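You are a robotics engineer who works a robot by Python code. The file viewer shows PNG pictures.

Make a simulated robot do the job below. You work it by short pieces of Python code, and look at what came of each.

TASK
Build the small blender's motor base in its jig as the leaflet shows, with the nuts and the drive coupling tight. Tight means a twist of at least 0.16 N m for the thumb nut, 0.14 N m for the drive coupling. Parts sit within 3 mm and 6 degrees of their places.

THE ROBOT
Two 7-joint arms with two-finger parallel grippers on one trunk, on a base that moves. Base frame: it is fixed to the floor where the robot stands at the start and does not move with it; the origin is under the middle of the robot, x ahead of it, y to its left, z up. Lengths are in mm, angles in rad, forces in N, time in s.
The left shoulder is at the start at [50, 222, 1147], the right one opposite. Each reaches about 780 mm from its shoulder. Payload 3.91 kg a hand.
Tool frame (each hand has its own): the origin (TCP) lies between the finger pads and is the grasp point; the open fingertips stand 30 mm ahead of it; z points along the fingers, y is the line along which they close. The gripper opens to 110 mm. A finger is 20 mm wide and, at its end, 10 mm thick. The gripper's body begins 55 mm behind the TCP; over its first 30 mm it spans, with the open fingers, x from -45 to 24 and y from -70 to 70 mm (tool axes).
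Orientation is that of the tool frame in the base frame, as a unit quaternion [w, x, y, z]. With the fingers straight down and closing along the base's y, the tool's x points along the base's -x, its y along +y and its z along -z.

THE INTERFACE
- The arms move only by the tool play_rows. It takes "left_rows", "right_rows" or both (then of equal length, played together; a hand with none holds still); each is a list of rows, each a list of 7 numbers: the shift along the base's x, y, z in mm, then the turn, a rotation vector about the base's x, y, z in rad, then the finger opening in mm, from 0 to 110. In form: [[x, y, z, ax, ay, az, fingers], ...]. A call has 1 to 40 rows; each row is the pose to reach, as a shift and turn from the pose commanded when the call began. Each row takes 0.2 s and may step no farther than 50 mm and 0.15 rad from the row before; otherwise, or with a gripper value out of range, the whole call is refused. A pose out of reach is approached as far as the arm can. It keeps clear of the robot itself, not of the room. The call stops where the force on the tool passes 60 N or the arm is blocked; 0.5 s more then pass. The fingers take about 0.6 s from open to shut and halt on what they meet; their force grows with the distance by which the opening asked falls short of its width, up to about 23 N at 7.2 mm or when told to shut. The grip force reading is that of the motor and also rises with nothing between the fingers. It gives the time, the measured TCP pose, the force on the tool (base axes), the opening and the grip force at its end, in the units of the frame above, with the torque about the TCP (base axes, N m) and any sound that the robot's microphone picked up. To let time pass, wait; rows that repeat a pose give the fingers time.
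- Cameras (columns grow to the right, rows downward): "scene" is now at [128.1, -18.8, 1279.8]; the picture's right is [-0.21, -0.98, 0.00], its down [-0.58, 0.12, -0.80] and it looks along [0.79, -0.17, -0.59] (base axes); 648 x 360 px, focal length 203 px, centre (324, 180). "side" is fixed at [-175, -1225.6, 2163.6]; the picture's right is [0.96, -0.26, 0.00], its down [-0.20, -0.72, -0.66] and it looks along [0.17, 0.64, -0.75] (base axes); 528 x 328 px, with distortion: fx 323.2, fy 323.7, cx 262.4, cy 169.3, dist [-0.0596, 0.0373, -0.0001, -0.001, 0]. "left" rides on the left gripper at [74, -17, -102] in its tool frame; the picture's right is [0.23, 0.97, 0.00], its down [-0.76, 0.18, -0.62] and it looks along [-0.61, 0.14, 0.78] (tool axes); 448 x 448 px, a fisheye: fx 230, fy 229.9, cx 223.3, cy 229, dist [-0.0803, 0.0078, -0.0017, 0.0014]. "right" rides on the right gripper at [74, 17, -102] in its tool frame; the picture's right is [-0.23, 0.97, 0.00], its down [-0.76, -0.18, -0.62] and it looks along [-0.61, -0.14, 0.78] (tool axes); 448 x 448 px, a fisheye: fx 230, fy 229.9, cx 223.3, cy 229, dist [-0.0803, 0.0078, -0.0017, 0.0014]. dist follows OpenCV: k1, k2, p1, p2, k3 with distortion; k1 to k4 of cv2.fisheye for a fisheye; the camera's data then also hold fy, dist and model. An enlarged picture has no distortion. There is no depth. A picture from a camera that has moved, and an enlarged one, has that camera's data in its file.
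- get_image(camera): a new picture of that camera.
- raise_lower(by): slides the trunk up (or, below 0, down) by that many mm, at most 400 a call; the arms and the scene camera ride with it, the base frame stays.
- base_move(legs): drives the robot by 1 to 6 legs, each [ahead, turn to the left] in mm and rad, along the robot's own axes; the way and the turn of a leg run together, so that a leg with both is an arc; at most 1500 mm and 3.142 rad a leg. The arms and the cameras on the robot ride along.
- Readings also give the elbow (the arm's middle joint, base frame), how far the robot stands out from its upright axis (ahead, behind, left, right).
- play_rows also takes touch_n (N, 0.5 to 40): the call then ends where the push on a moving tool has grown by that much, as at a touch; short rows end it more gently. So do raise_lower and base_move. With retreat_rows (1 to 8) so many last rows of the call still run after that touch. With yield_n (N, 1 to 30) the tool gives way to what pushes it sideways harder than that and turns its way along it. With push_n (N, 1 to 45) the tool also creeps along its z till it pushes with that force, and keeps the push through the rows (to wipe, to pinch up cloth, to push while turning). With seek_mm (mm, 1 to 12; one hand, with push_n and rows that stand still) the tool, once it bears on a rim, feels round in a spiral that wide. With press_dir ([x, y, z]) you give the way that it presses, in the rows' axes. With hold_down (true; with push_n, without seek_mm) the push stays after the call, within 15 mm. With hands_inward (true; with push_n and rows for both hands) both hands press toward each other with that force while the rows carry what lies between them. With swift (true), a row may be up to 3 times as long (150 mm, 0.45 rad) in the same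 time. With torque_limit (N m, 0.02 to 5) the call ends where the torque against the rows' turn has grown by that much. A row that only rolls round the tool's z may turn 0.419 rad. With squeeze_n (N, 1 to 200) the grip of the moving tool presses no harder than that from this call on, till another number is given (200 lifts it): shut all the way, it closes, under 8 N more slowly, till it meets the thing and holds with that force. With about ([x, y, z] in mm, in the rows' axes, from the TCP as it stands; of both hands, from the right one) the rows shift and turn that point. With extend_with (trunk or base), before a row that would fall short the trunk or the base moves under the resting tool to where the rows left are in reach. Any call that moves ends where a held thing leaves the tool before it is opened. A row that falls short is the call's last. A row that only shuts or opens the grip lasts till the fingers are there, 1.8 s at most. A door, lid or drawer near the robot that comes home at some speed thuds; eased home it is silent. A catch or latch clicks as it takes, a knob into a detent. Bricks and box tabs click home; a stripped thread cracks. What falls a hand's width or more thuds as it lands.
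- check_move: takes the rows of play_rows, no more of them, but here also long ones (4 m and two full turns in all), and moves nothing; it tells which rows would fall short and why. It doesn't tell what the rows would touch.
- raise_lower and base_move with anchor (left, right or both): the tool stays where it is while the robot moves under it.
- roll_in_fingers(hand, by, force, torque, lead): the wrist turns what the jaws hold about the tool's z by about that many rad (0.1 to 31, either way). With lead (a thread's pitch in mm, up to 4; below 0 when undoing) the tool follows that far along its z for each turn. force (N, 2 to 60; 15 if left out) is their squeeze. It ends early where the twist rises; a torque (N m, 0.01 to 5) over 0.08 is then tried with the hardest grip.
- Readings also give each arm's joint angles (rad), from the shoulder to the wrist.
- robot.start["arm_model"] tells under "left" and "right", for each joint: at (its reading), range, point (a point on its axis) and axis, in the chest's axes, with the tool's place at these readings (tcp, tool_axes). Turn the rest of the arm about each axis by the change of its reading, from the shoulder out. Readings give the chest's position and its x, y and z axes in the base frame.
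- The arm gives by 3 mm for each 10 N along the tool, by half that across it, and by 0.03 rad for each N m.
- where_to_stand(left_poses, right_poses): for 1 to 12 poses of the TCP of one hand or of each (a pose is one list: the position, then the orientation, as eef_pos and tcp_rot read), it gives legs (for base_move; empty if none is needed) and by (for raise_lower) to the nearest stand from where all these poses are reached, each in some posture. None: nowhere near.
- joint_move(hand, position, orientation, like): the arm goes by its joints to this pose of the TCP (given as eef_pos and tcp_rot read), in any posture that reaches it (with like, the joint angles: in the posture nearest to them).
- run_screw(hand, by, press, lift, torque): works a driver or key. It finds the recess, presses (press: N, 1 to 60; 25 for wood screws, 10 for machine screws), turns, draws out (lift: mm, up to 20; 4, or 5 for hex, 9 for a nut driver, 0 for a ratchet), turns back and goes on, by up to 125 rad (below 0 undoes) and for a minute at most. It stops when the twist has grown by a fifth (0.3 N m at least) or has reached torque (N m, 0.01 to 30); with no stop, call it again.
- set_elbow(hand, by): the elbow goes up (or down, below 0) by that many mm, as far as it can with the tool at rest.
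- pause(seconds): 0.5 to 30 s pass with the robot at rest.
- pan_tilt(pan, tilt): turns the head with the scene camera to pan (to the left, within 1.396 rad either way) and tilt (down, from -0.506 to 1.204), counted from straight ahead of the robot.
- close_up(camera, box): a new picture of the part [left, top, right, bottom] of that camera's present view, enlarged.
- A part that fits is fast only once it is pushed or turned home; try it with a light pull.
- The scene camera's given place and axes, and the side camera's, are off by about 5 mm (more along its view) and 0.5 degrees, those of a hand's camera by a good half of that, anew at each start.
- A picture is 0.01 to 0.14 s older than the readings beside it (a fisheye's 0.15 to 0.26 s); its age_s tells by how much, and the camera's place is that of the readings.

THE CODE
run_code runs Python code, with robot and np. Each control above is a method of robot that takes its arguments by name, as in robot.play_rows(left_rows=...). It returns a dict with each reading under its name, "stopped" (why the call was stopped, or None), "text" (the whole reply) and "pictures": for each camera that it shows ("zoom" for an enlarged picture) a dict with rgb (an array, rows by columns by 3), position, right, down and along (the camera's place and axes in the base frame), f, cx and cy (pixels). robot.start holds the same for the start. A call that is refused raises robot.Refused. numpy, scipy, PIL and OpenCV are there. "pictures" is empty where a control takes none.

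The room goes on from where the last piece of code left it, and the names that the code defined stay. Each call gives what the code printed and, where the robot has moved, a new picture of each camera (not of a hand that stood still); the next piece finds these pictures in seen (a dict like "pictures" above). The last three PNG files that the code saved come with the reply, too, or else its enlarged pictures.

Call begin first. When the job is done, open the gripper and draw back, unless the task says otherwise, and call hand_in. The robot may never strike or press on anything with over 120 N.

Request:
begin()

```text
The code runs in /workdir/runs/start0.
clock: 0.0
left_eef_pos: [453.7, -21.5, 1118.0]
left_tcp_rot: [0.0, 0.0, 1.0, 0.0]
left_contact_force: [-0.1, -0.2, -0.7]
left_moment: [-0.01, 0.01, -0.01]
left_opening: 109.9
left_finger_force: 0.1
left_joint angles: [1.951, 0.105, -1.569, 1.255, -1.222, 1.724, -1.963]
left_elbow: [327.3, 232.6, 1255.5]
right_eef_pos: [351.4, -461.1, 1065.8]
right_tcp_rot: [0.0, 0.0, 1.0, 0.0]
right_contact_force: [0.8, 0.5, 0.4]
right_moment: [0.03, -0.02, -0.01]
right_opening: 109.8
right_finger_force: 0.1
right_joint angles: [0.894, 1.449, -0.464, 1.784, 1.587, -2.011, 0.293]
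right_elbow: [99.9, -516.0, 1132.7]
trunk travel left (down, up): [-389.0, 94.0]
robot x, y, heading: [-2.8, 1.0, 0.003]
stands out: [498.0, 293.0, 293.0, 575.0]
chest position: [0.5, 0.4, 1147.1]
chest axes: [[1.0, 0.0, 0.0], [0.0, 1.0, 0.0], [0.0, 0.0, 1.0]]
head pan, tilt: [-0.211, 0.637]
at 0 s; pictures: scene, right, left, side
```

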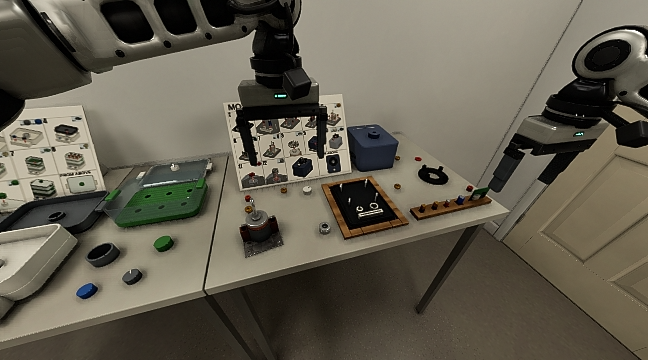

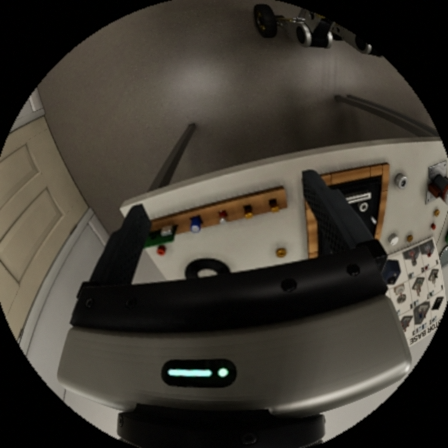

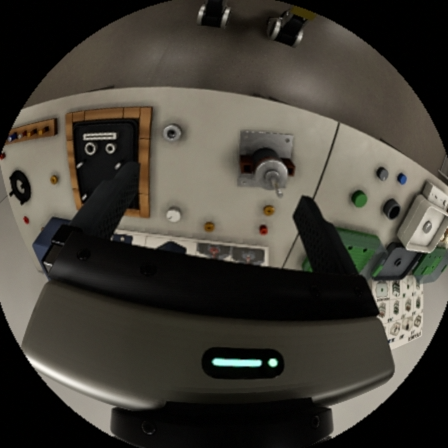

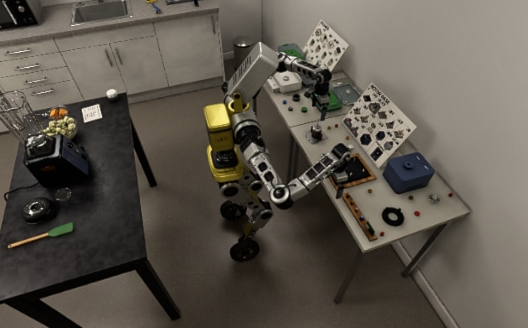

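```python
print(robot.start.keys())
for k,v in robot.start['pictures'].items():
    print(k,{a:(b if a!='rgb' else b.shape) for a,b in v.items()})
print(robot.start['arm_model'])
from PIL import Image
import cv2
def zoom(cam,box,name):
    r=robot.close_up(camera=cam,box=box)
    p=r['pictures']['zoom']
    Image.fromarray(p['rgb']).save(name+'.png')
    return p
p=zoom('scene',[215,85,365,200],'a'); print({a:(b if a!='rgb' else b.shape) for a,b in p.items()})
p=zoom('scene',[215,170,345,270],'b')
p=zoom('side',[330,70,430,180],'c')
```

```text
dict_keys(['stopped', 'text', 'clock', 'left_eef_pos', 'left_tcp_rot', 'left_contact_force', 'left_moment', 'left_opening', 'left_finger_force', 'left_joint angles', 'left_elbow', 'right_eef_pos', 'right_tcp_rot', 'right_contact_force', 'right_moment', 'right_opening', 'right_finger_force', 'right_joint angles', 'right_elbow', 'trunk travel left (down, up)', 'robot x, y, heading', 'stands out', 'chest position', 'chest axes', 'head pan, tilt', 'pictures', 'arm_model'])
scene {'position': array([ 128.1,  -18.8, 1279.8]), 'right': array([-0.2093, -0.9778,  0.    ]), 'down': array([-0.5813,  0.1244, -0.8041]), 'along': array([ 0.7863, -0.1683, -0.5944]), 'f': 203.2, 'cx': 324.0, 'cy': 180.0, 'age_s': 0.118, 'rgb': (360, 648, 3)}
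right {'position': array([ 278.3, -443.7, 1166.8]), 'right': array([ 2.265e-01,  9.740e-01, -2.000e-04]), 'down': array([ 0.7612, -0.1769,  0.624 ]), 'along': array([ 0.6077, -0.1414, -0.7815]), 'f': 230.0, 'cx': 223.3, 'cy': 229.0, 'fy': 229.9, 'dist': array([-0.0803,  0.0078, -0.0017,  0.0014]), 'model': 'fisheye', 'age_s': 0.211, 'rgb': (448, 448, 3)}
left {'position': array([ 378.8,  -38.9, 1221.1]), 'right': array([-2.270e-01,  9.739e-01, -8.000e-04]), 'down': array([0.7616, 0.1781, 0.6231]), 'along': array([ 0.607 ,  0.1409, -0.7822]), 'f': 230.0, 'cx': 223.3, 'cy': 229.0, 'fy': 229.9, 'dist': array([-0.0803,  0.0078, -0.0017,  0.0014]), 'model': 'fisheye', 'age_s': 0.23, 'rgb': (448, 448, 3)}
side {'position': array([ -175. , -1225.6,  2163.6]), 'right': array([ 0.9646, -0.2638,  0.    ]), 'down': array([-0.1979, -0.7237, -0.6611]), 'along': array([ 0.1744,  0.6377, -0.7503]), 'f': 323.2, 'cx': 262.4, 'cy': 169.3, 'fy': 323.7, 'dist': array([-0.0596,  0.0373, -0.0001, -0.001 ,  0.    ]), 'model': 'radial', 'age_s': 0.124, 'rgb': (328, 528, 3)}
{'left': {'at': [1.95128, 0.10402, -1.56957, 1.25402, -1.22138, 1.72369, -1.96402], 'range': [[-1.15192, 2.96706], [-0.40143, 2.56563], [-2.56563, 2.56563], [0.03491, 2.51327], [-2.86234, 2.86234], [-2.00713, 2.00713], [-3.00197, 3.00197]], 'point': [[50.0, 157.8, 0.0], [50.0, 222.2, 0.0], [132.4, 231.5, 33.0], [326.7, 233.2, 110.7], [378.6, 157.3, 131.6], [452.8, -21.5, 161.5], [452.8, -21.5, 106.5]], 'axis': [[0.0, -1.0, 0.0], [-0.3714, 0.0, 0.9285], [-0.9235, -0.1038, -0.3694], [0.3715, -0.0011, -0.9284], [-0.3788, 0.9128, -0.1527], [0.9236, 0.3833, 0.0003], [-0.0004, 0.0002, 1.0]], 'slides': [False, False, False, False, False, False, False], 'tcp': [452.9, -21.5, -28.5], 'tool_axes': [[-1.0, -0.0001, -0.0004], [-0.0001,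 1.0, -0.0002], [0.0004, -0.0002, -1.0]]}, 'right': {'at': [0.89413, 1.44897, -0.46461, 1.78285, 1.58581, -2.00992, 0.29391], 'range': [[-1.15192, 2.96706], [-0.40143, 2.56563], [-2.56563, 2.56563], [0.03491, 2.51327], [-2.86234, 2.86234], [-2.00713, 2.00713], [-3.00197, 3.00197]], 'point': [[50.0, -157.8, 0.0], [50.0, -222.2, 0.0], [58.5, -310.9, -6.8], [96.3, -516.5, -14.3], [181.8, -511.6, 25.2], [351.5, -460.2, 108.4], [351.5, -460.2, 53.4]], 'axis': [[0.0, -1.0, 0.0], [-0.6262, 0.0, -0.7796], [0.0948, -0.9926, -0.0761], [-0.4112, -0.1087, 0.905], [0.8663, 0.2622, 0.4251], [0.2896, -0.9571, 0.0001], [-0.0001, -0.0002, -1.0]], 'slides': [False, False, False, False, False, False, False], 'tcp': [351.5, -460.2, -81.6], 'tool_axes': [[-1.0, 0.0, 0.0001], [0.0, 1.0, -0.0002], [-0.0001, -0.0002, -1.0]]}}
{'position': array([ 128.1,  -18.8, 1279.8]), 'right': array([-0.2093, -0.9778,  0.    ]), 'down': array([-0.5813,  0.1244, -0.8041]), 'along': array([ 0.7863, -0.1683, -0.5944]), 'f': 636.1, 'cx': 430.4, 'cy': 297.4, 'age_s': 0.118, 'rgb': (360, 648, 3)}
at 0 s; pictures: a.png, b.png, c.png
```

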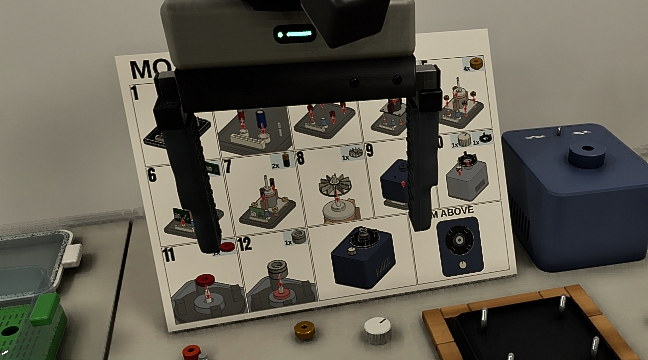

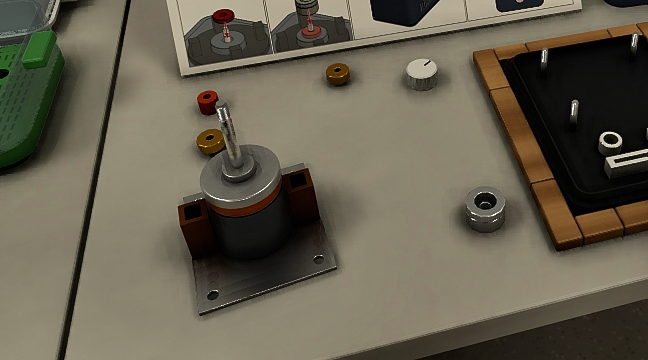

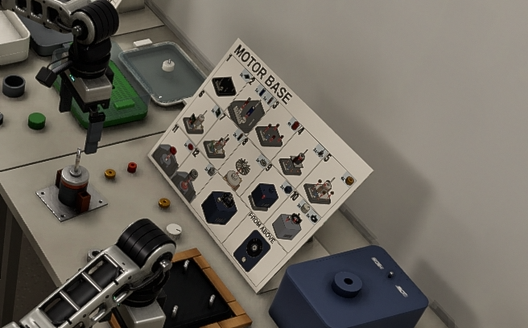

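```python
from scipy.spatial.transform import Rotation as Rot
S={}
def upd(r):
    global S
    for k,v in r.items():
        if k not in('pictures','text'): S[k]=v
    return r
upd(robot.start)
def q2R(q): return Rot.from_quat([q[1],q[2],q[3],q[0]])
def R2q(R):
    q=R.as_quat(); return [q[3],q[0],q[1],q[2]]
rows=[[-50*i/6,270*i/6,20*i/6,0,0,0,110] for i in range(1,7)]
r=upd(robot.play_rows(left_rows=rows)); print(r['text'])
p=zoom('scene',[215,85,365,200],'a')
```

```text
clock: 1.7
left_eef_pos: [403.9, 247.4, 1137.2]
left_tcp_rot: [0.001, 0.001, 1.0, -0.001]
left_contact_force: [0.3, 0.0, 0.1]
left_moment: [0.02, 0.04, 0.02]
left_opening: 109.9
left_finger_force: 0.1
left_joint angles: [2.058, 0.944, -1.592, 1.792, -1.197, 1.864, -2.241]
left_elbow: [218.6, 451.3, 1238.3]
right_eef_pos: [351.6, -461.2, 1065.6]
right_tcp_rot: [0.0, 0.0, 1.0, 0.0]
right_contact_force: [0.5, 0.6, 0.0]
right_moment: [0.0, 0.05, 0.0]
right_opening: 109.8
right_finger_force: 0.0
right_joint angles: [0.89, 1.452, -0.466, 1.784, 1.587, -2.004, 0.293]
right_elbow: [95.0, -517.4, 1133.2]
left joints allow a turn about the tool's z of: [0.698, -5.411]
trunk travel left (down, up): [-389.0, 94.0]
robot x, y, heading: [-2.8, 1.0, 0.003]
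stands out: [451.0, 293.0, 514.0, 575.0]
chest position: [0.5, 0.5, 1147.7]
chest axes: [[1.0, -0.0001, -0.0003], [0.0001, 1.0, 0.0002], [0.0003, -0.0002, 1.0]]
head pan, tilt: [-0.211, 0.637]
at 2 s; pictures: scene, left, side, a.png
```

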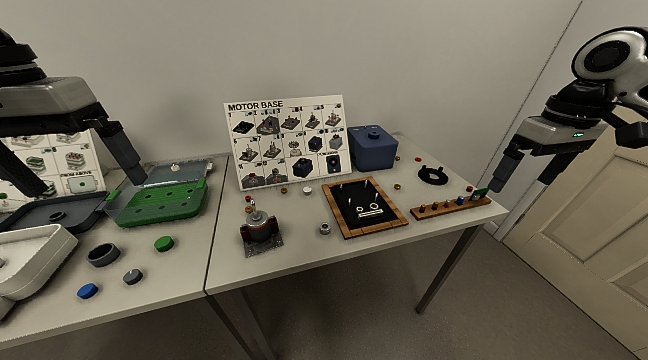

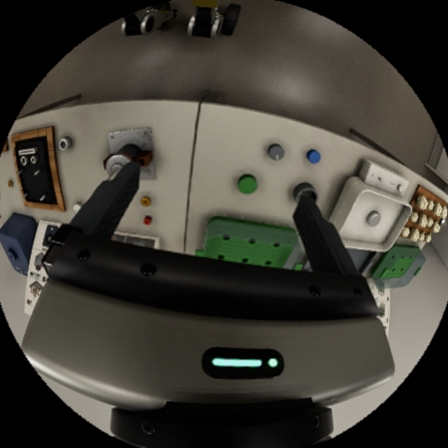

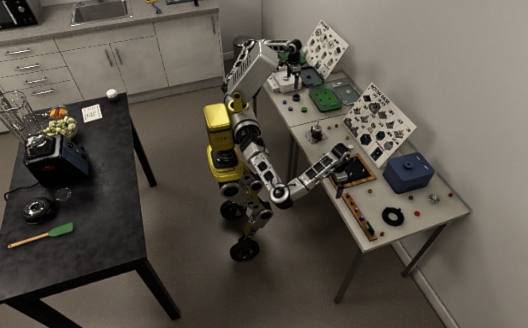

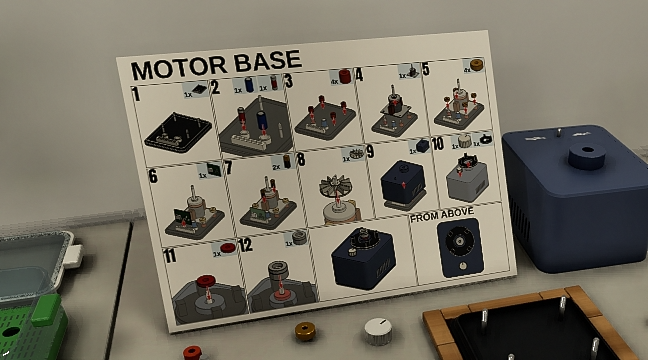

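```python
def zoom(cam,box,name,scale=1):
    r=robot.close_up(camera=cam,box=box)
    p=r['pictures']['zoom']
    im=Image.fromarray(p['rgb'])
    if scale!=1: im=im.resize((int(im.width*scale),int(im.height*scale)),Image.LANCZOS)
    im.save(name+'.png')
    return p
p=zoom('scene',[222,103,290,141],'a',2);print(p['f'])
p=zoom('scene',[280,98,348,136],'b',2)
p=zoom('scene',[225,130,293,168],'c',2)
```

```text
1925.1
at 2 s; pictures: a.png, b.png, c.png
```

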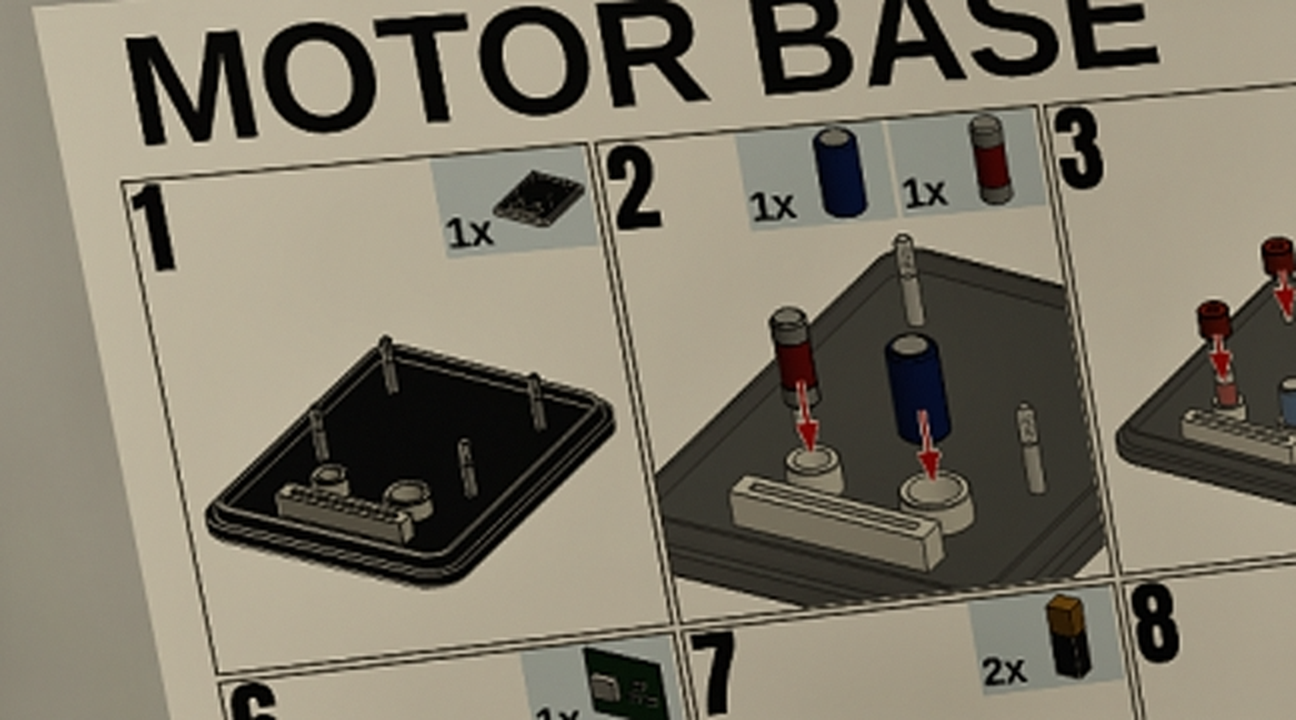

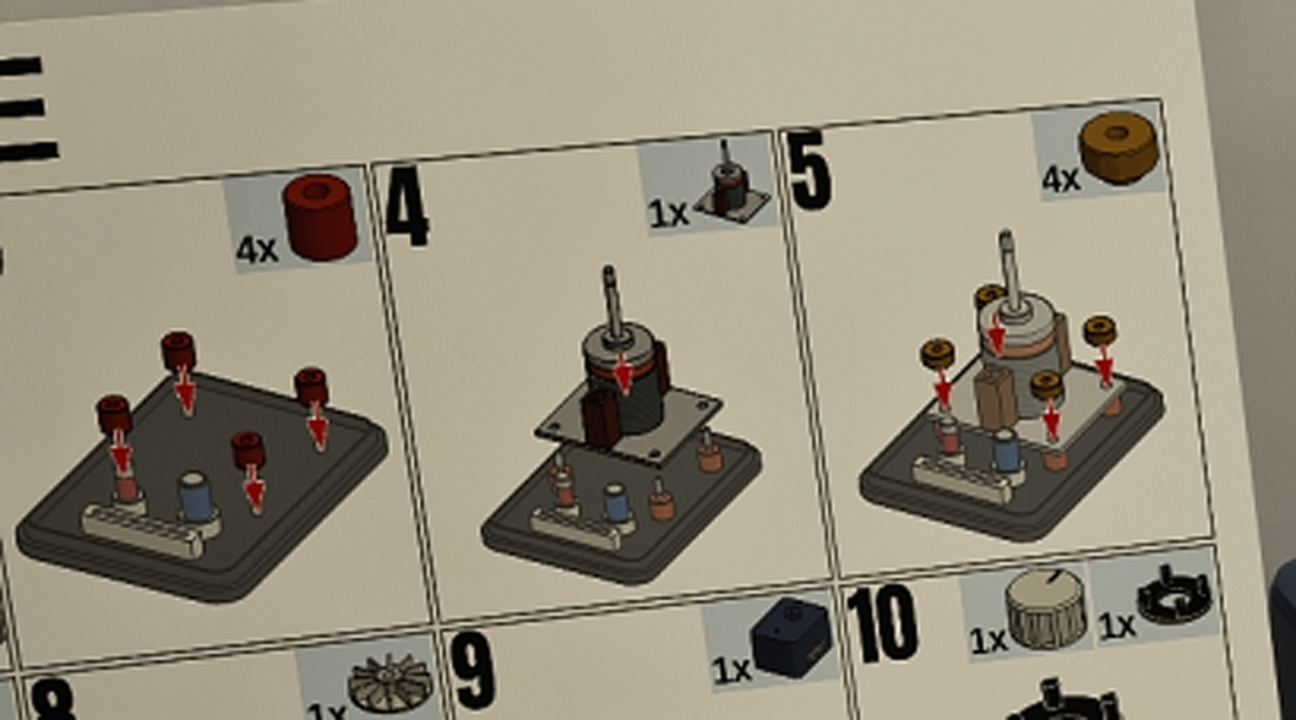

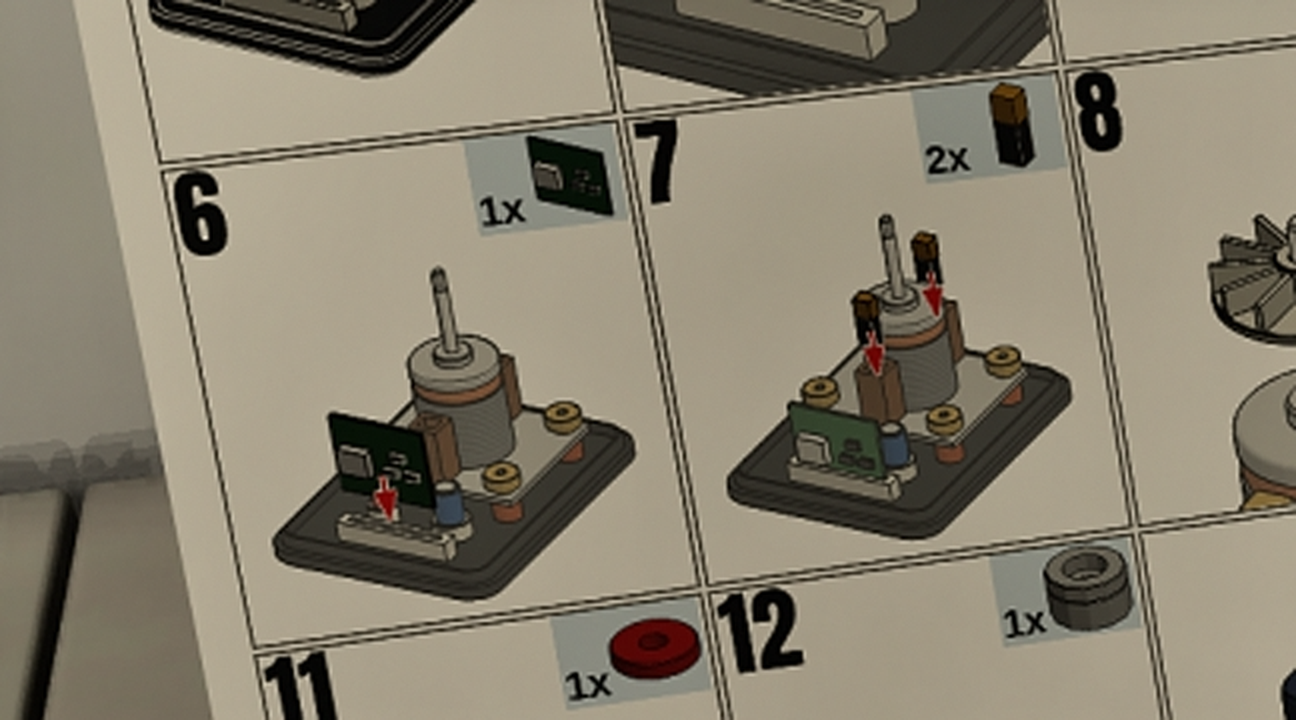

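```python
p=zoom('scene',[283,124,351,162],'a',2)
p=zoom('scene',[234,156,302,194],'b',2)
p=zoom('scene',[286,147,354,185],'c',2)
```

```text
at 2 s; pictures: a.png, b.png, c.png
```

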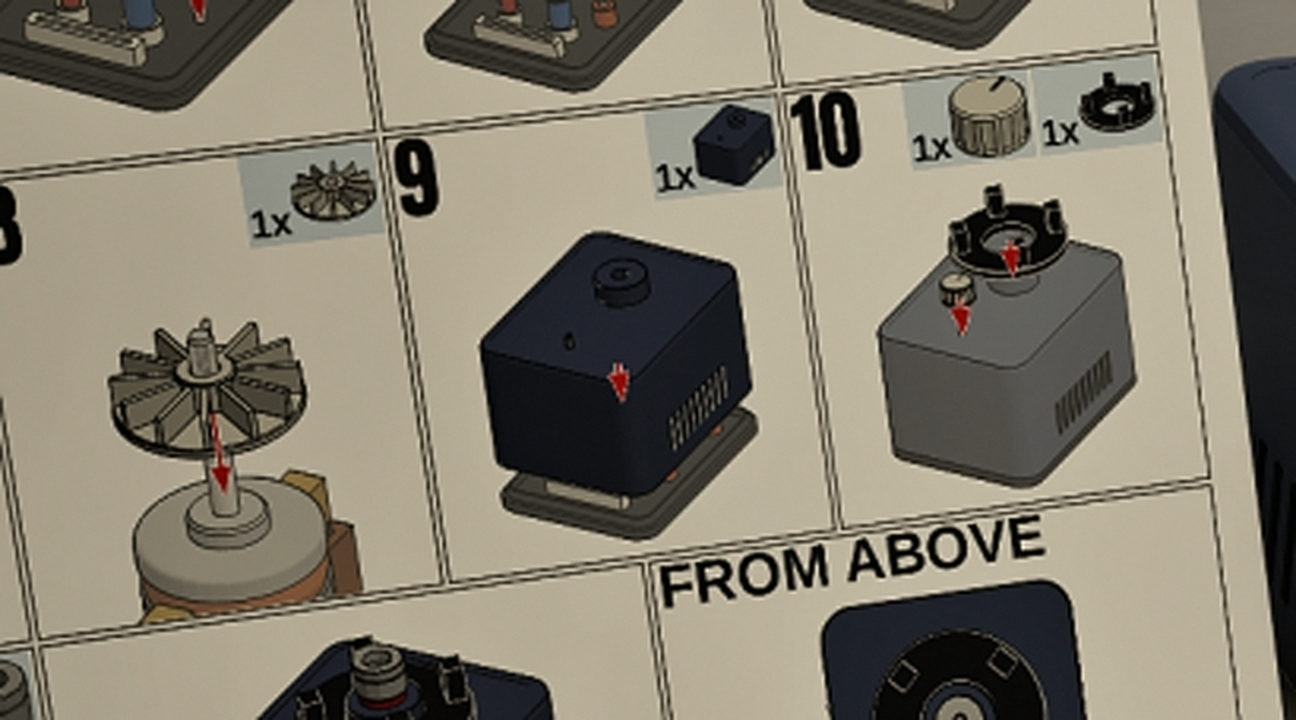

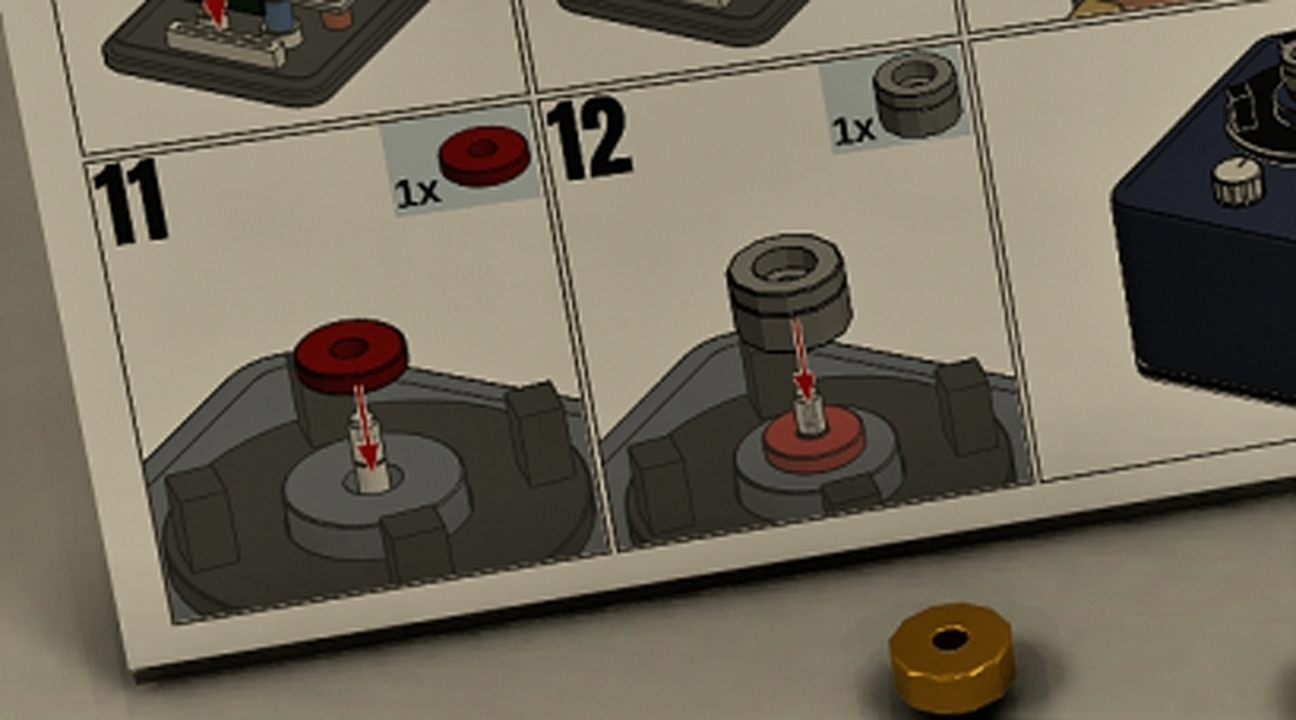

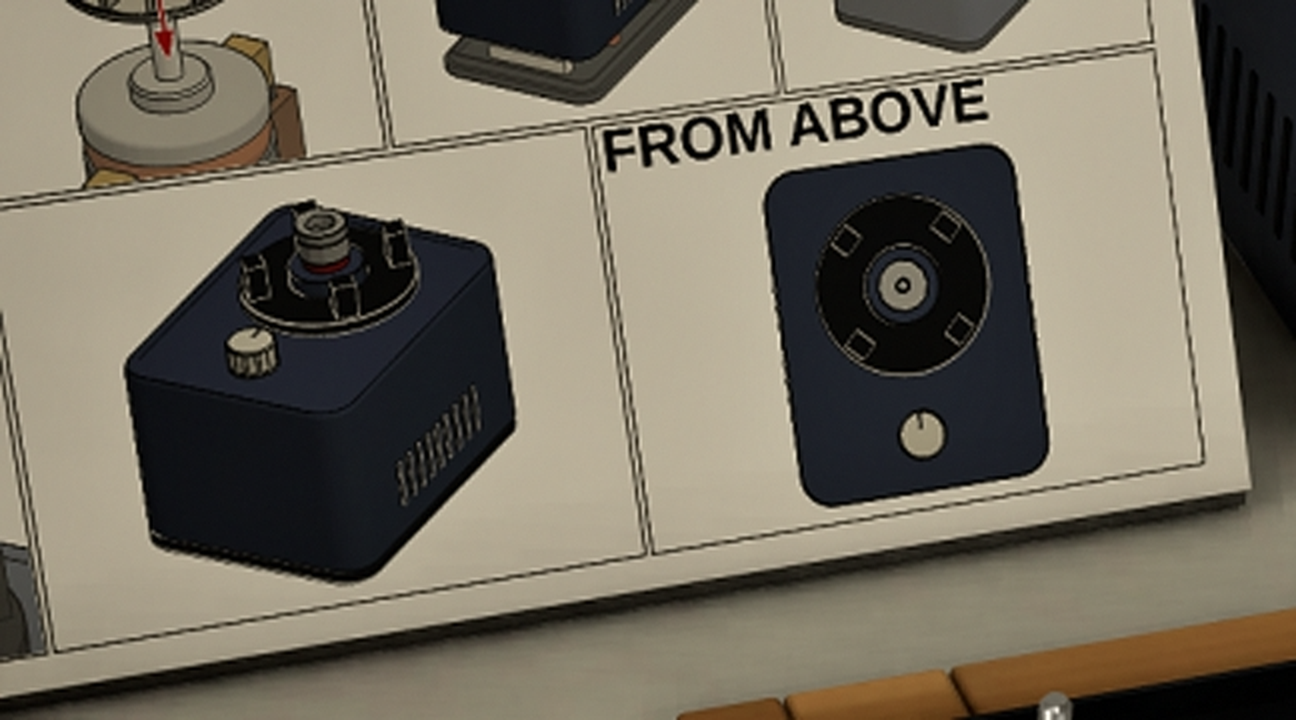

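```python
p=zoom('scene',[310,170,418,245],'a',2)
p=zoom('scene',[395,165,503,226],'b',2)
p=zoom('scene',[345,118,453,180],'c',2)
```

```text
at 2 s; pictures: a.png, b.png, c.png
```

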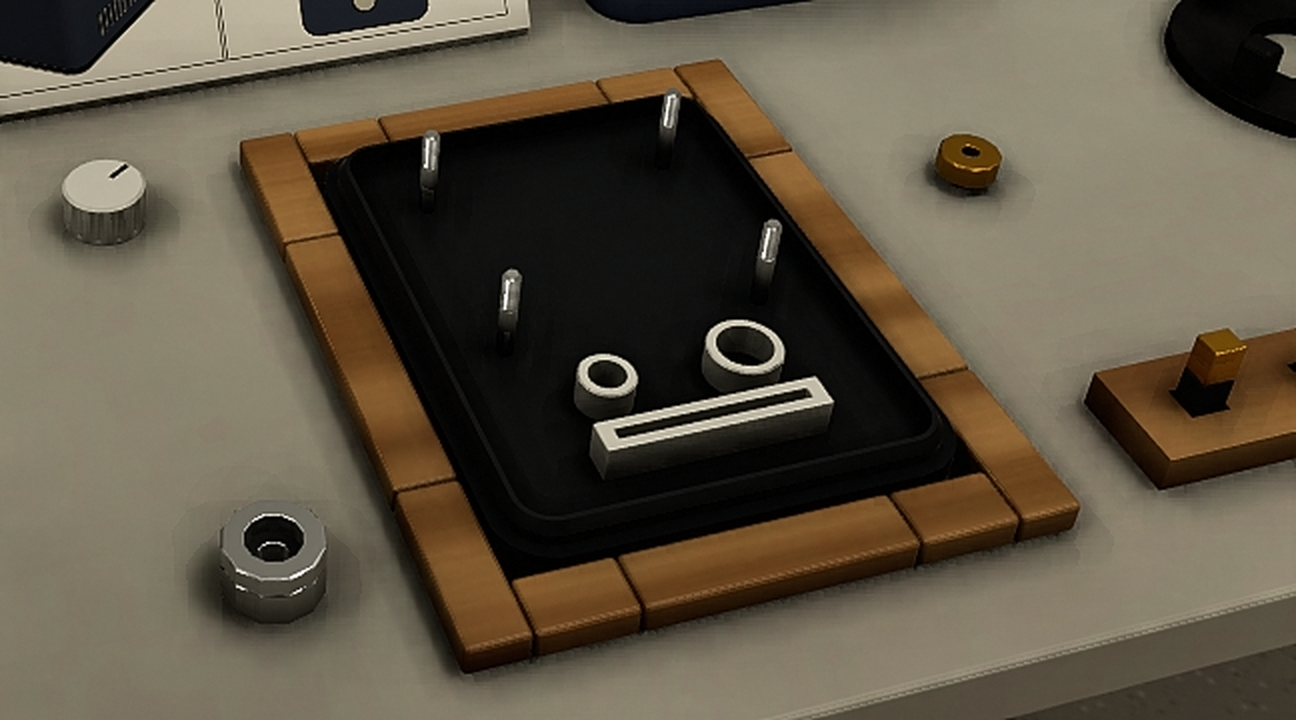

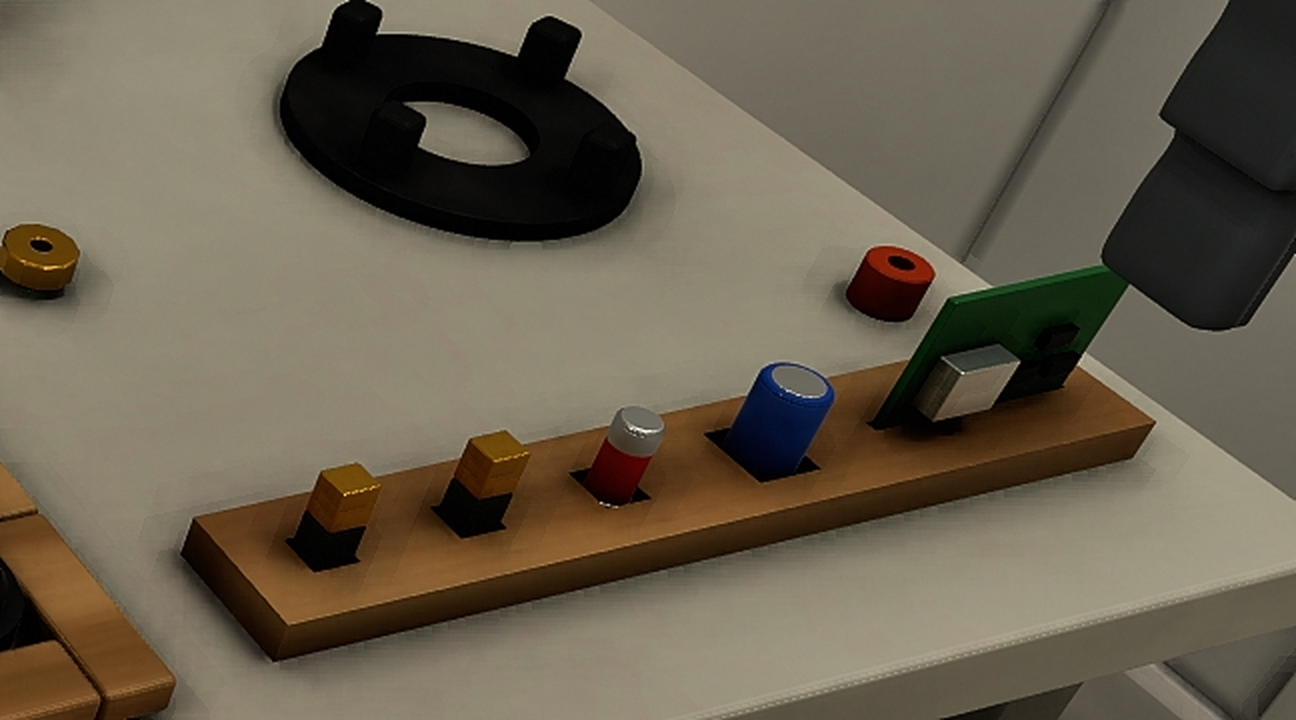

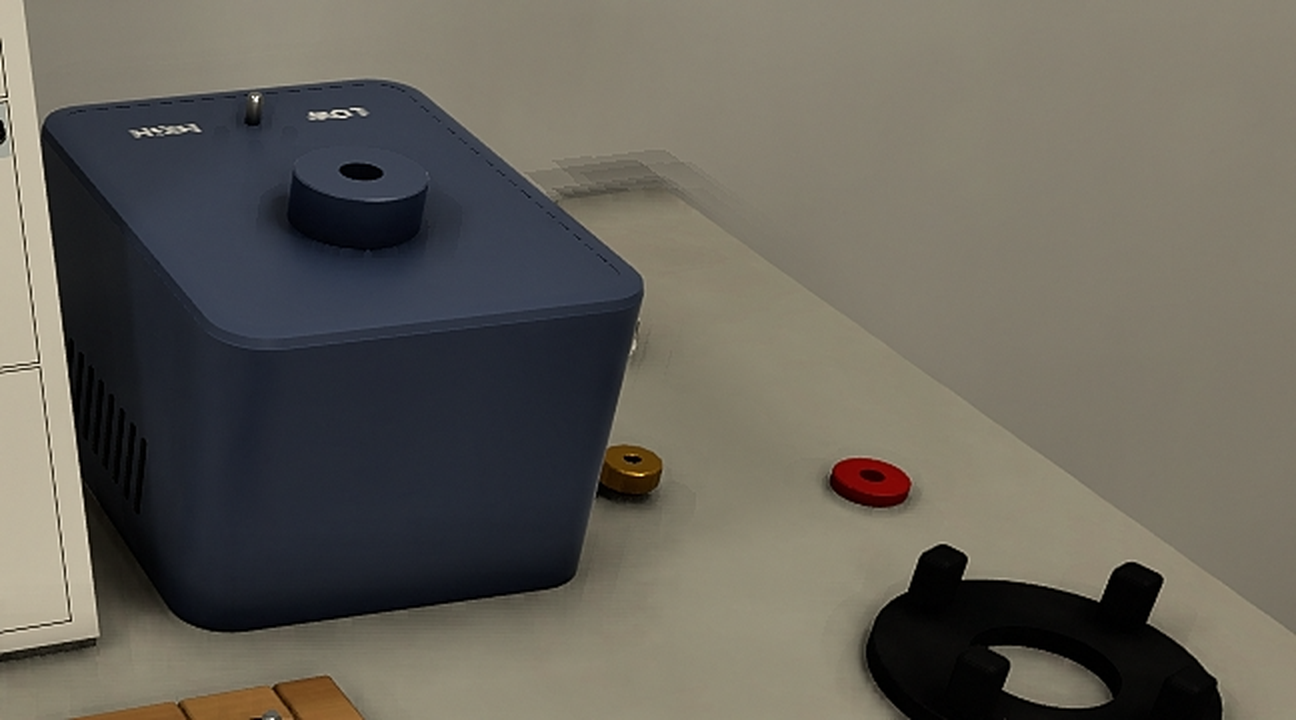

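```python
p=zoom('side',[375,145,475,245],'a',2)
p=zoom('side',[300,110,400,230],'b',2)
p=zoom('scene',[225,175,340,262],'c',2)
```

```text
at 2 s; pictures: a.png, b.png, c.png
```

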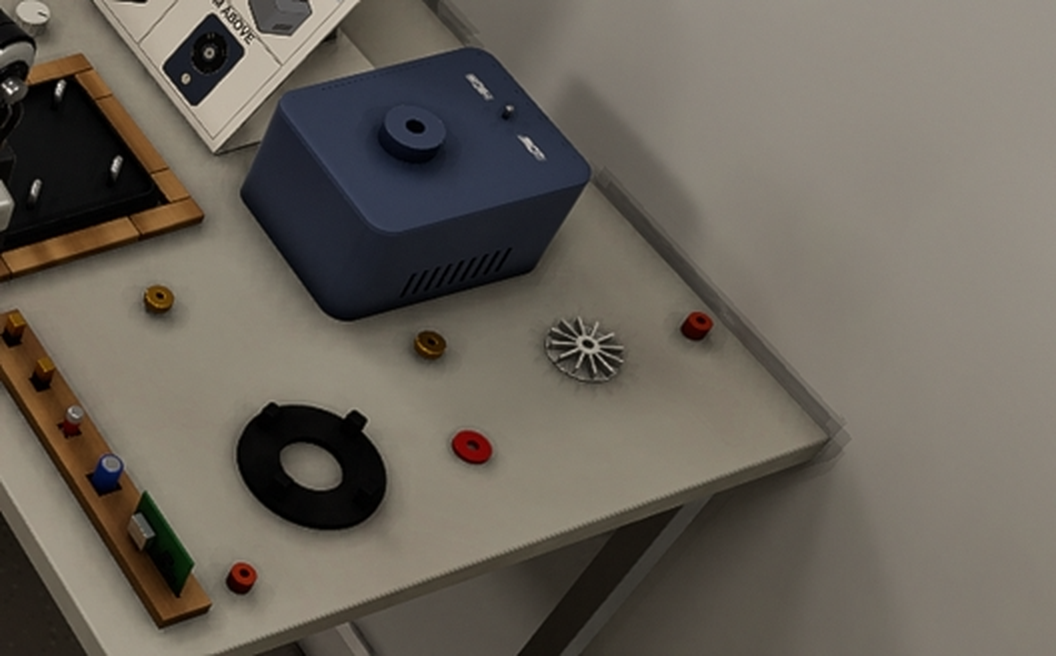

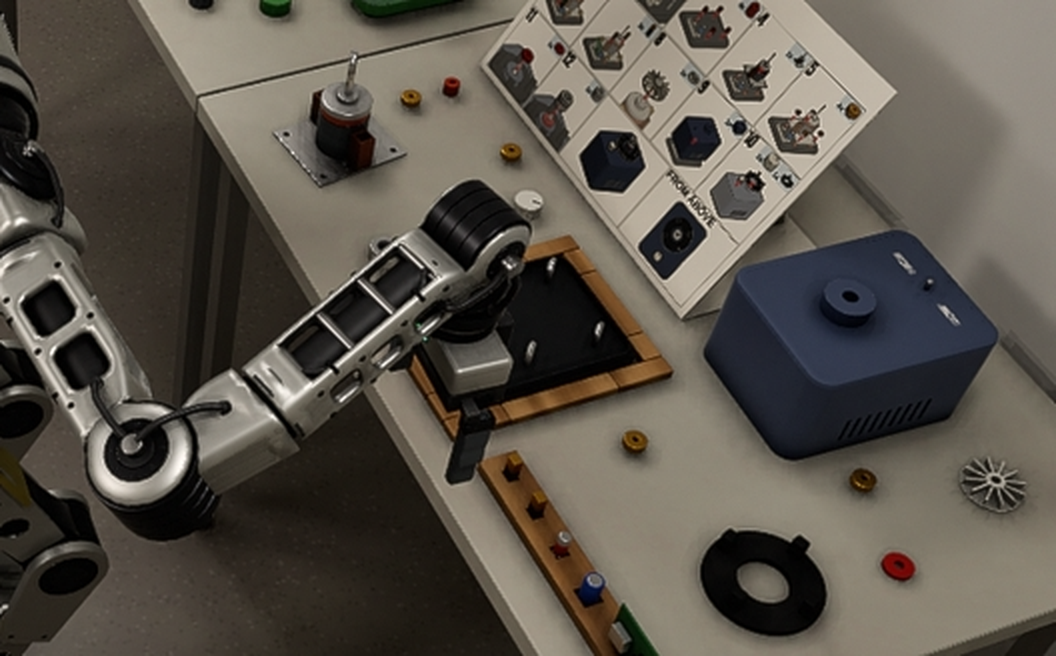

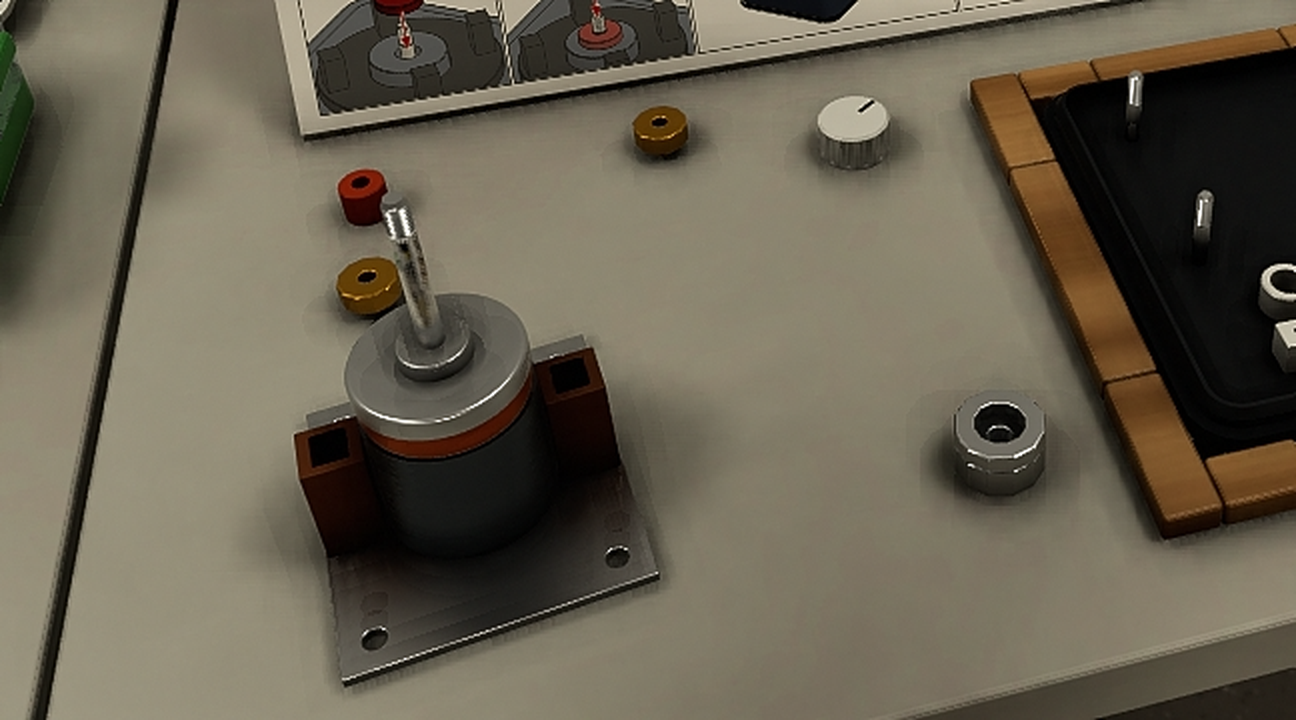

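```python
np.set_printoptions(precision=2,suppress=True,linewidth=160)
def camR(p): 
    M=np.array([p['right'],p['down'],p['along']]).T
    U,_,Vt=np.linalg.svd(M); return U@Vt
def ray(p,u,v):
    fx=p['f'];fy=p.get('fy',fx)
    K=np.array([[fx,0,p['cx']],[0,fy,p['cy']],[0,0,1.]])
    m=p.get('model')
    if m=='fisheye':
        xd=(u-p['cx'])/fx; yd=(v-p['cy'])/fy; td=np.hypot(xd,yd); k=p['dist']; t=td
        for _ in range(30): t=td/(1+k[0]*t**2+k[1]*t**4+k[2]*t**6+k[3]*t**8)
        d=np.array([np.sin(t)*xd/max(td,1e-9),np.sin(t)*yd/max(td,1e-9),np.cos(t)])
    elif m=='radial':
        x=cv2.undistortPoints(np.array([[[u,v]]],float),K,p['dist'])[0,0]; d=np.array([x[0],x[1],1])
    else: d=np.array([(u-p['cx'])/fx,(v-p['cy'])/fy,1])
    d=camR(p)@d
    return np.array(p['position'],float),d/np.linalg.norm(d)
def proj(p,X):
    X=np.atleast_2d(np.array(X,float)); c=(X-p['position'])@camR(p)
    fx=p['f'];fy=p.get('fy',fx); m=p.get('model')
    if m=='fisheye':
        r=np.hypot(c[:,0],c[:,1]); t=np.arctan2(r,c[:,2]); k=p['dist']
        td=t*(1+k[0]*t**2+k[1]*t**4+k[2]*t**6+k[3]*t**8); x=td*c[:,0]/r; y=td*c[:,1]/r
    else:
        x=c[:,0]/c[:,2]; y=c[:,1]/c[:,2]
        if m=='radial':
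            k=p['dist']; r2=x*x+y*y; g=1+k[0]*r2+k[1]*r2*r2; x,y=x*g,y*g
    o=np.c_[fx*x+p['cx'],fy*y+p['cy']]
    return o[0] if len(o)==1 else o
def hit(p,u,v,z):
    o,d=ray(p,u,v); return o+d*(z-o[2])/d[2]
def tri(rays):
    A=np.zeros((3,3));b=np.zeros(3)
    for o,d in rays:
        M=np.eye(3)-np.outer(d,d);A+=M;b+=M@o
    X=np.linalg.solve(A,b)
    return X,np.array([np.linalg.norm(np.cross(X-o,d)) for o,d in rays])
P0=robot.start['pictures']
for n,a,b,c in [('coupling',(325,227),(172,132),None),('knob',(307,189),(174,214),None),('nut',(284,190),(209,227),None),('sp',(248,198),(263,229),None)]:
    print(n,tri([ray(P0['scene'],*a),ray(P0['left'],*b)]))
print(tri([ray(P0['scene'],397,186),ray(P0['left'],54,179),ray(P0['right'],281,252),ray(P0['side'],370,192)]))
```

```text
coupling (array([484.05, -99.66, 853.22]), array([1.93, 1.93]))
knob (array([641.47, -73.82, 864.12]), array([1.58, 1.58]))
nut (array([668.36,  -0.08, 850.56]), array([1.82, 1.82]))
sp (array([648.12, 111.57, 852.03]), array([3.51, 3.51]))
(array([ 629.46, -396.64,  831.28]), array([4.11, 4.58, 4.11, 4.47]))
at 2 s; pictures: none, as the robot has not moved
```

```python
sc=P0['scene'];sd=P0['side']
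for n,uv,z in [('jigFL',(345,239),835),('jigFR',(409,223),835),('jigBL',(321,186),845),('jigBR',(372,176),845),('motor',(262,240),835),('rackL',(418,219),835),('rackR',(491,200),835),('ring',(433,177),838),('washer',(418,159),838),('nutR2',(398,158),840),('spR',(470,189),845),('houseFL',(358,172),835),('houseFR',(394,167),835),('leafL',(240,191),835),('leafR',(352,173),835),('tabFR',(508,211),835),('tabF',(205,290),835),('tabBR',(398,132),835)]:
    print(n,hit(sc,*uv,z))
p=zoom('side',[375,145,475,245],'a',1)
for n,uv,z in [('fan',(586,348),842),('spFar',(697,324),845),('nutR2',(430,344),842),('nutR1',(158,298),842),('washer',(472,446),838),('spR',(241,577),845),('corner',(826,438),835),('h1',(345,320),835),('h2',(530,272),835),('h3',(241,195),835)]:
    print(n,hit(p,uv[0]/2,uv[1]/2,z))
```

```text
jigFL [ 448.25 -144.11  835.  ]
jigFR [ 463.04 -339.35  835.  ]
jigBL [ 671.25 -124.44  845.  ]
jigBR [ 690.42 -320.69  845.  ]
motor [490.91  70.38 835.  ]
rackL [ 471.41 -373.31  835.  ]
rackR [ 495.97 -652.54  835.  ]
ring [ 645.78 -545.62  838.  ]
washer [ 775.73 -566.16  838.  ]
nutR2 [ 798.16 -485.04  840.  ]
spR [ 549.19 -616.    845.  ]
houseFL [ 739.98 -285.01  835.  ]
houseFR [ 743.62 -439.13  835.  ]
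leafL [714.7  150.38 835.  ]
leafR [ 738.31 -260.01  835.  ]
tabFR [ 443.26 -660.63  835.  ]
tabF [384.77 184.95 835.  ]
tabBR [1059.95 -627.79  835.  ]
fan [ 930.13 -525.21  842.  ]
spFar [1026.36 -529.57  845.  ]
nutR2 [ 814.37 -489.54  842.  ]
nutR1 [ 630.11 -392.03  842.  ]
washer [ 794.54 -580.01  838.  ]
spR [ 565.48 -637.99  845.  ]
corner [1060.74 -643.25  835.  ]
h1 [ 767.54 -446.9   835.  ]
h2 [ 938.45 -443.22  835.  ]
h3 [ 753.34 -307.49  835.  ]
at 2 s; pictures: a.png
```

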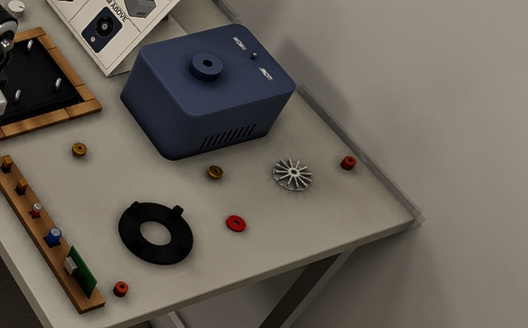

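```python
qd=[0,0,1,0]
for n,P in [('jigback',[660,-280,870]),('jigfront',[500,-240,870]),('spFar',[1010,-530,860]),('fan',[915,-525,860]),('house',[820,-370,970]),('motor',[490,70,900]),('pcb',[520,-600,880])]:
    try:
        r=robot.where_to_stand(right_poses=[P+qd]); print(n,r['text'])
    except Exception as e: print(n,e)
p=zoom('side',[160,60,400,290],'a',2)
for uv in [(425,312),(500,238),(600,296),(487,228)]: print(hit(sc,*uv,0))
```

```text
jigback legs: [[0.0, -0.464], [167.7, 0.0], [0.0, 0.464]]
by: 0.0
jigfront legs: []
by: 0.0
spFar legs: [[0.0, -0.876], [1171.5, 0.0], [0.0, 1.923]]
by: 0.0
fan legs: [[0.0, -1.03], [437.3, 0.0], [0.0, 2.077]]
by: -100.0
house legs: [[0.0, -0.588], [270.4, 0.0], [0.0, 1.112]]
by: 0.0
motor legs: [[75.0, 0.0]]
by: 0.0
pcb legs: [[0.0, -0.464], [167.7, 0.0], [0.0, 0.464]]
by: 0.0
[ 477.25 -676.03    0.  ]
[  810.15 -1540.57     0.  ]
[  334.86 -1750.49     0.  ]
[  913.08 -1525.26     0.  ]
at 2 s; pictures: scene, side, a.png
```

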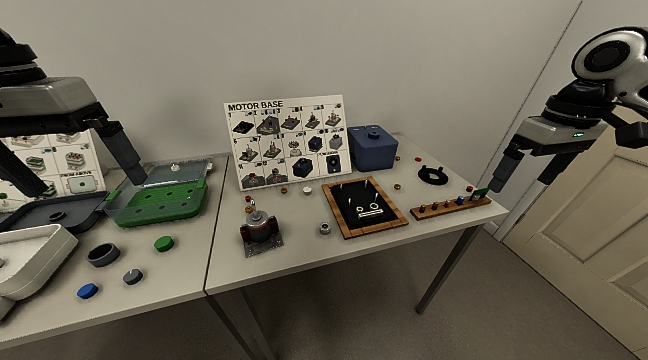

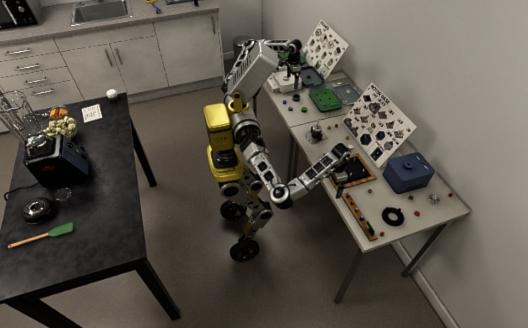

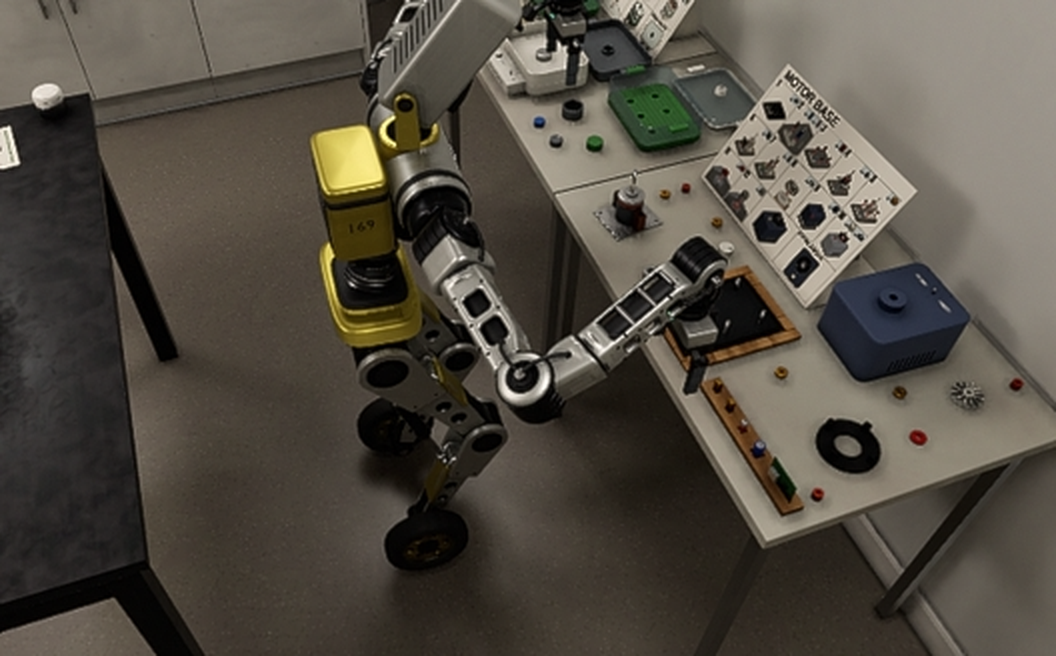

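```python
r=upd(robot.pause(seconds=0.5)); print(r['text'])
for k,v in r.items():
    if k not in('text',): print(k,type(v),v)
```

```text
clock: 2.2
left_eef_pos: [403.8, 247.4, 1137.2]
left_tcp_rot: [0.0, 0.0, 1.0, 0.0]
left_contact_force: [-0.5, 0.6, -0.7]
left_mean force: [-0.03, -0.3, -0.12]
left_moment: [-0.02, 0.01, 0.02]
left_opening: 109.9
left_finger_force: 0.0
left_joint angles: [2.058, 0.942, -1.592, 1.792, -1.199, 1.866, -2.239]
left_elbow: [218.6, 451.3, 1238.3]
right_eef_pos: [351.4, -461.2, 1065.7]
right_tcp_rot: [0.0, 0.0, 1.0, 0.0]
right_contact_force: [-0.5, -0.3, 0.3]
right_mean force: [-0.05, -0.06, 0.11]
right_moment: [0.04, 0.03, -0.01]
right_opening: 109.8
right_finger_force: 0.0
right_joint angles: [0.89, 1.452, -0.466, 1.784, 1.587, -2.005, 0.293]
right_elbow: [95.0, -517.4, 1133.2]
trunk travel left (down, up): [-389.0, 94.0]
robot x, y, heading: [-2.8, 1.0, 0.003]
stands out: [451.0, 293.0, 514.0, 575.0]
chest position: [0.3, 0.5, 1147.6]
chest axes: [[1.0, 0.0, 0.0], [0.0, 1.0, 0.0001], [0.0, -0.0001, 1.0]]
head pan, tilt: [-0.211, 0.637]
stopped <class 'NoneType'> None
clock <class 'float'> 2.2
left_eef_pos <class 'list'> [403.8, 247.4, 1137.2]
left_tcp_rot <class 'list'> [0.0, 0.0, 1.0, 0.0]
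left_contact_force <class 'list'> [-0.5, 0.6, -0.7]
left_mean force <class 'list'> [-0.03, -0.3, -0.12]
left_moment <class 'list'> [-0.02, 0.01, 0.02]
left_opening <class 'float'> 109.9
left_finger_force <class 'float'> 0.0
left_joint angles <class 'list'> [2.058, 0.942, -1.592, 1.792, -1.199, 1.866, -2.239]
left_elbow <class 'list'> [218.6, 451.3, 1238.3]
right_eef_pos <class 'list'> [351.4, -461.2, 1065.7]
right_tcp_rot <class 'list'> [0.0, 0.0, 1.0, 0.0]
right_contact_force <class 'list'> [-0.5, -0.3, 0.3]
right_mean force <class 'list'> [-0.05, -0.06, 0.11]
right_moment <class 'list'> [0.04, 0.03, -0.01]
right_opening <class 'float'> 109.8
right_finger_force <class 'float'> 0.0
right_joint angles <class 'list'> [0.89, 1.452, -0.466, 1.784, 1.587, -2.005, 0.293]
right_elbow <class 'list'> [95.0, -517.4, 1133.2]
trunk travel left (down, up) <class 'list'> [-389.0, 94.0]
robot x, y, heading <class 'list'> [-2.8, 1.0, 0.003]
stands out <class 'list'> [451.0, 293.0, 514.0, 575.0]
chest position <class 'list'> [0.3, 0.5, 1147.6]
chest axes <class 'list'> [[1.0, 0.0, 0.0], [0.0, 1.0, 0.0001], [0.0, -0.0001, 1.0]]
head pan, tilt <class 'list'> [-0.211, 0.637]
pictures <class 'dict'> {}
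at 2 s; pictures: scene, side
```

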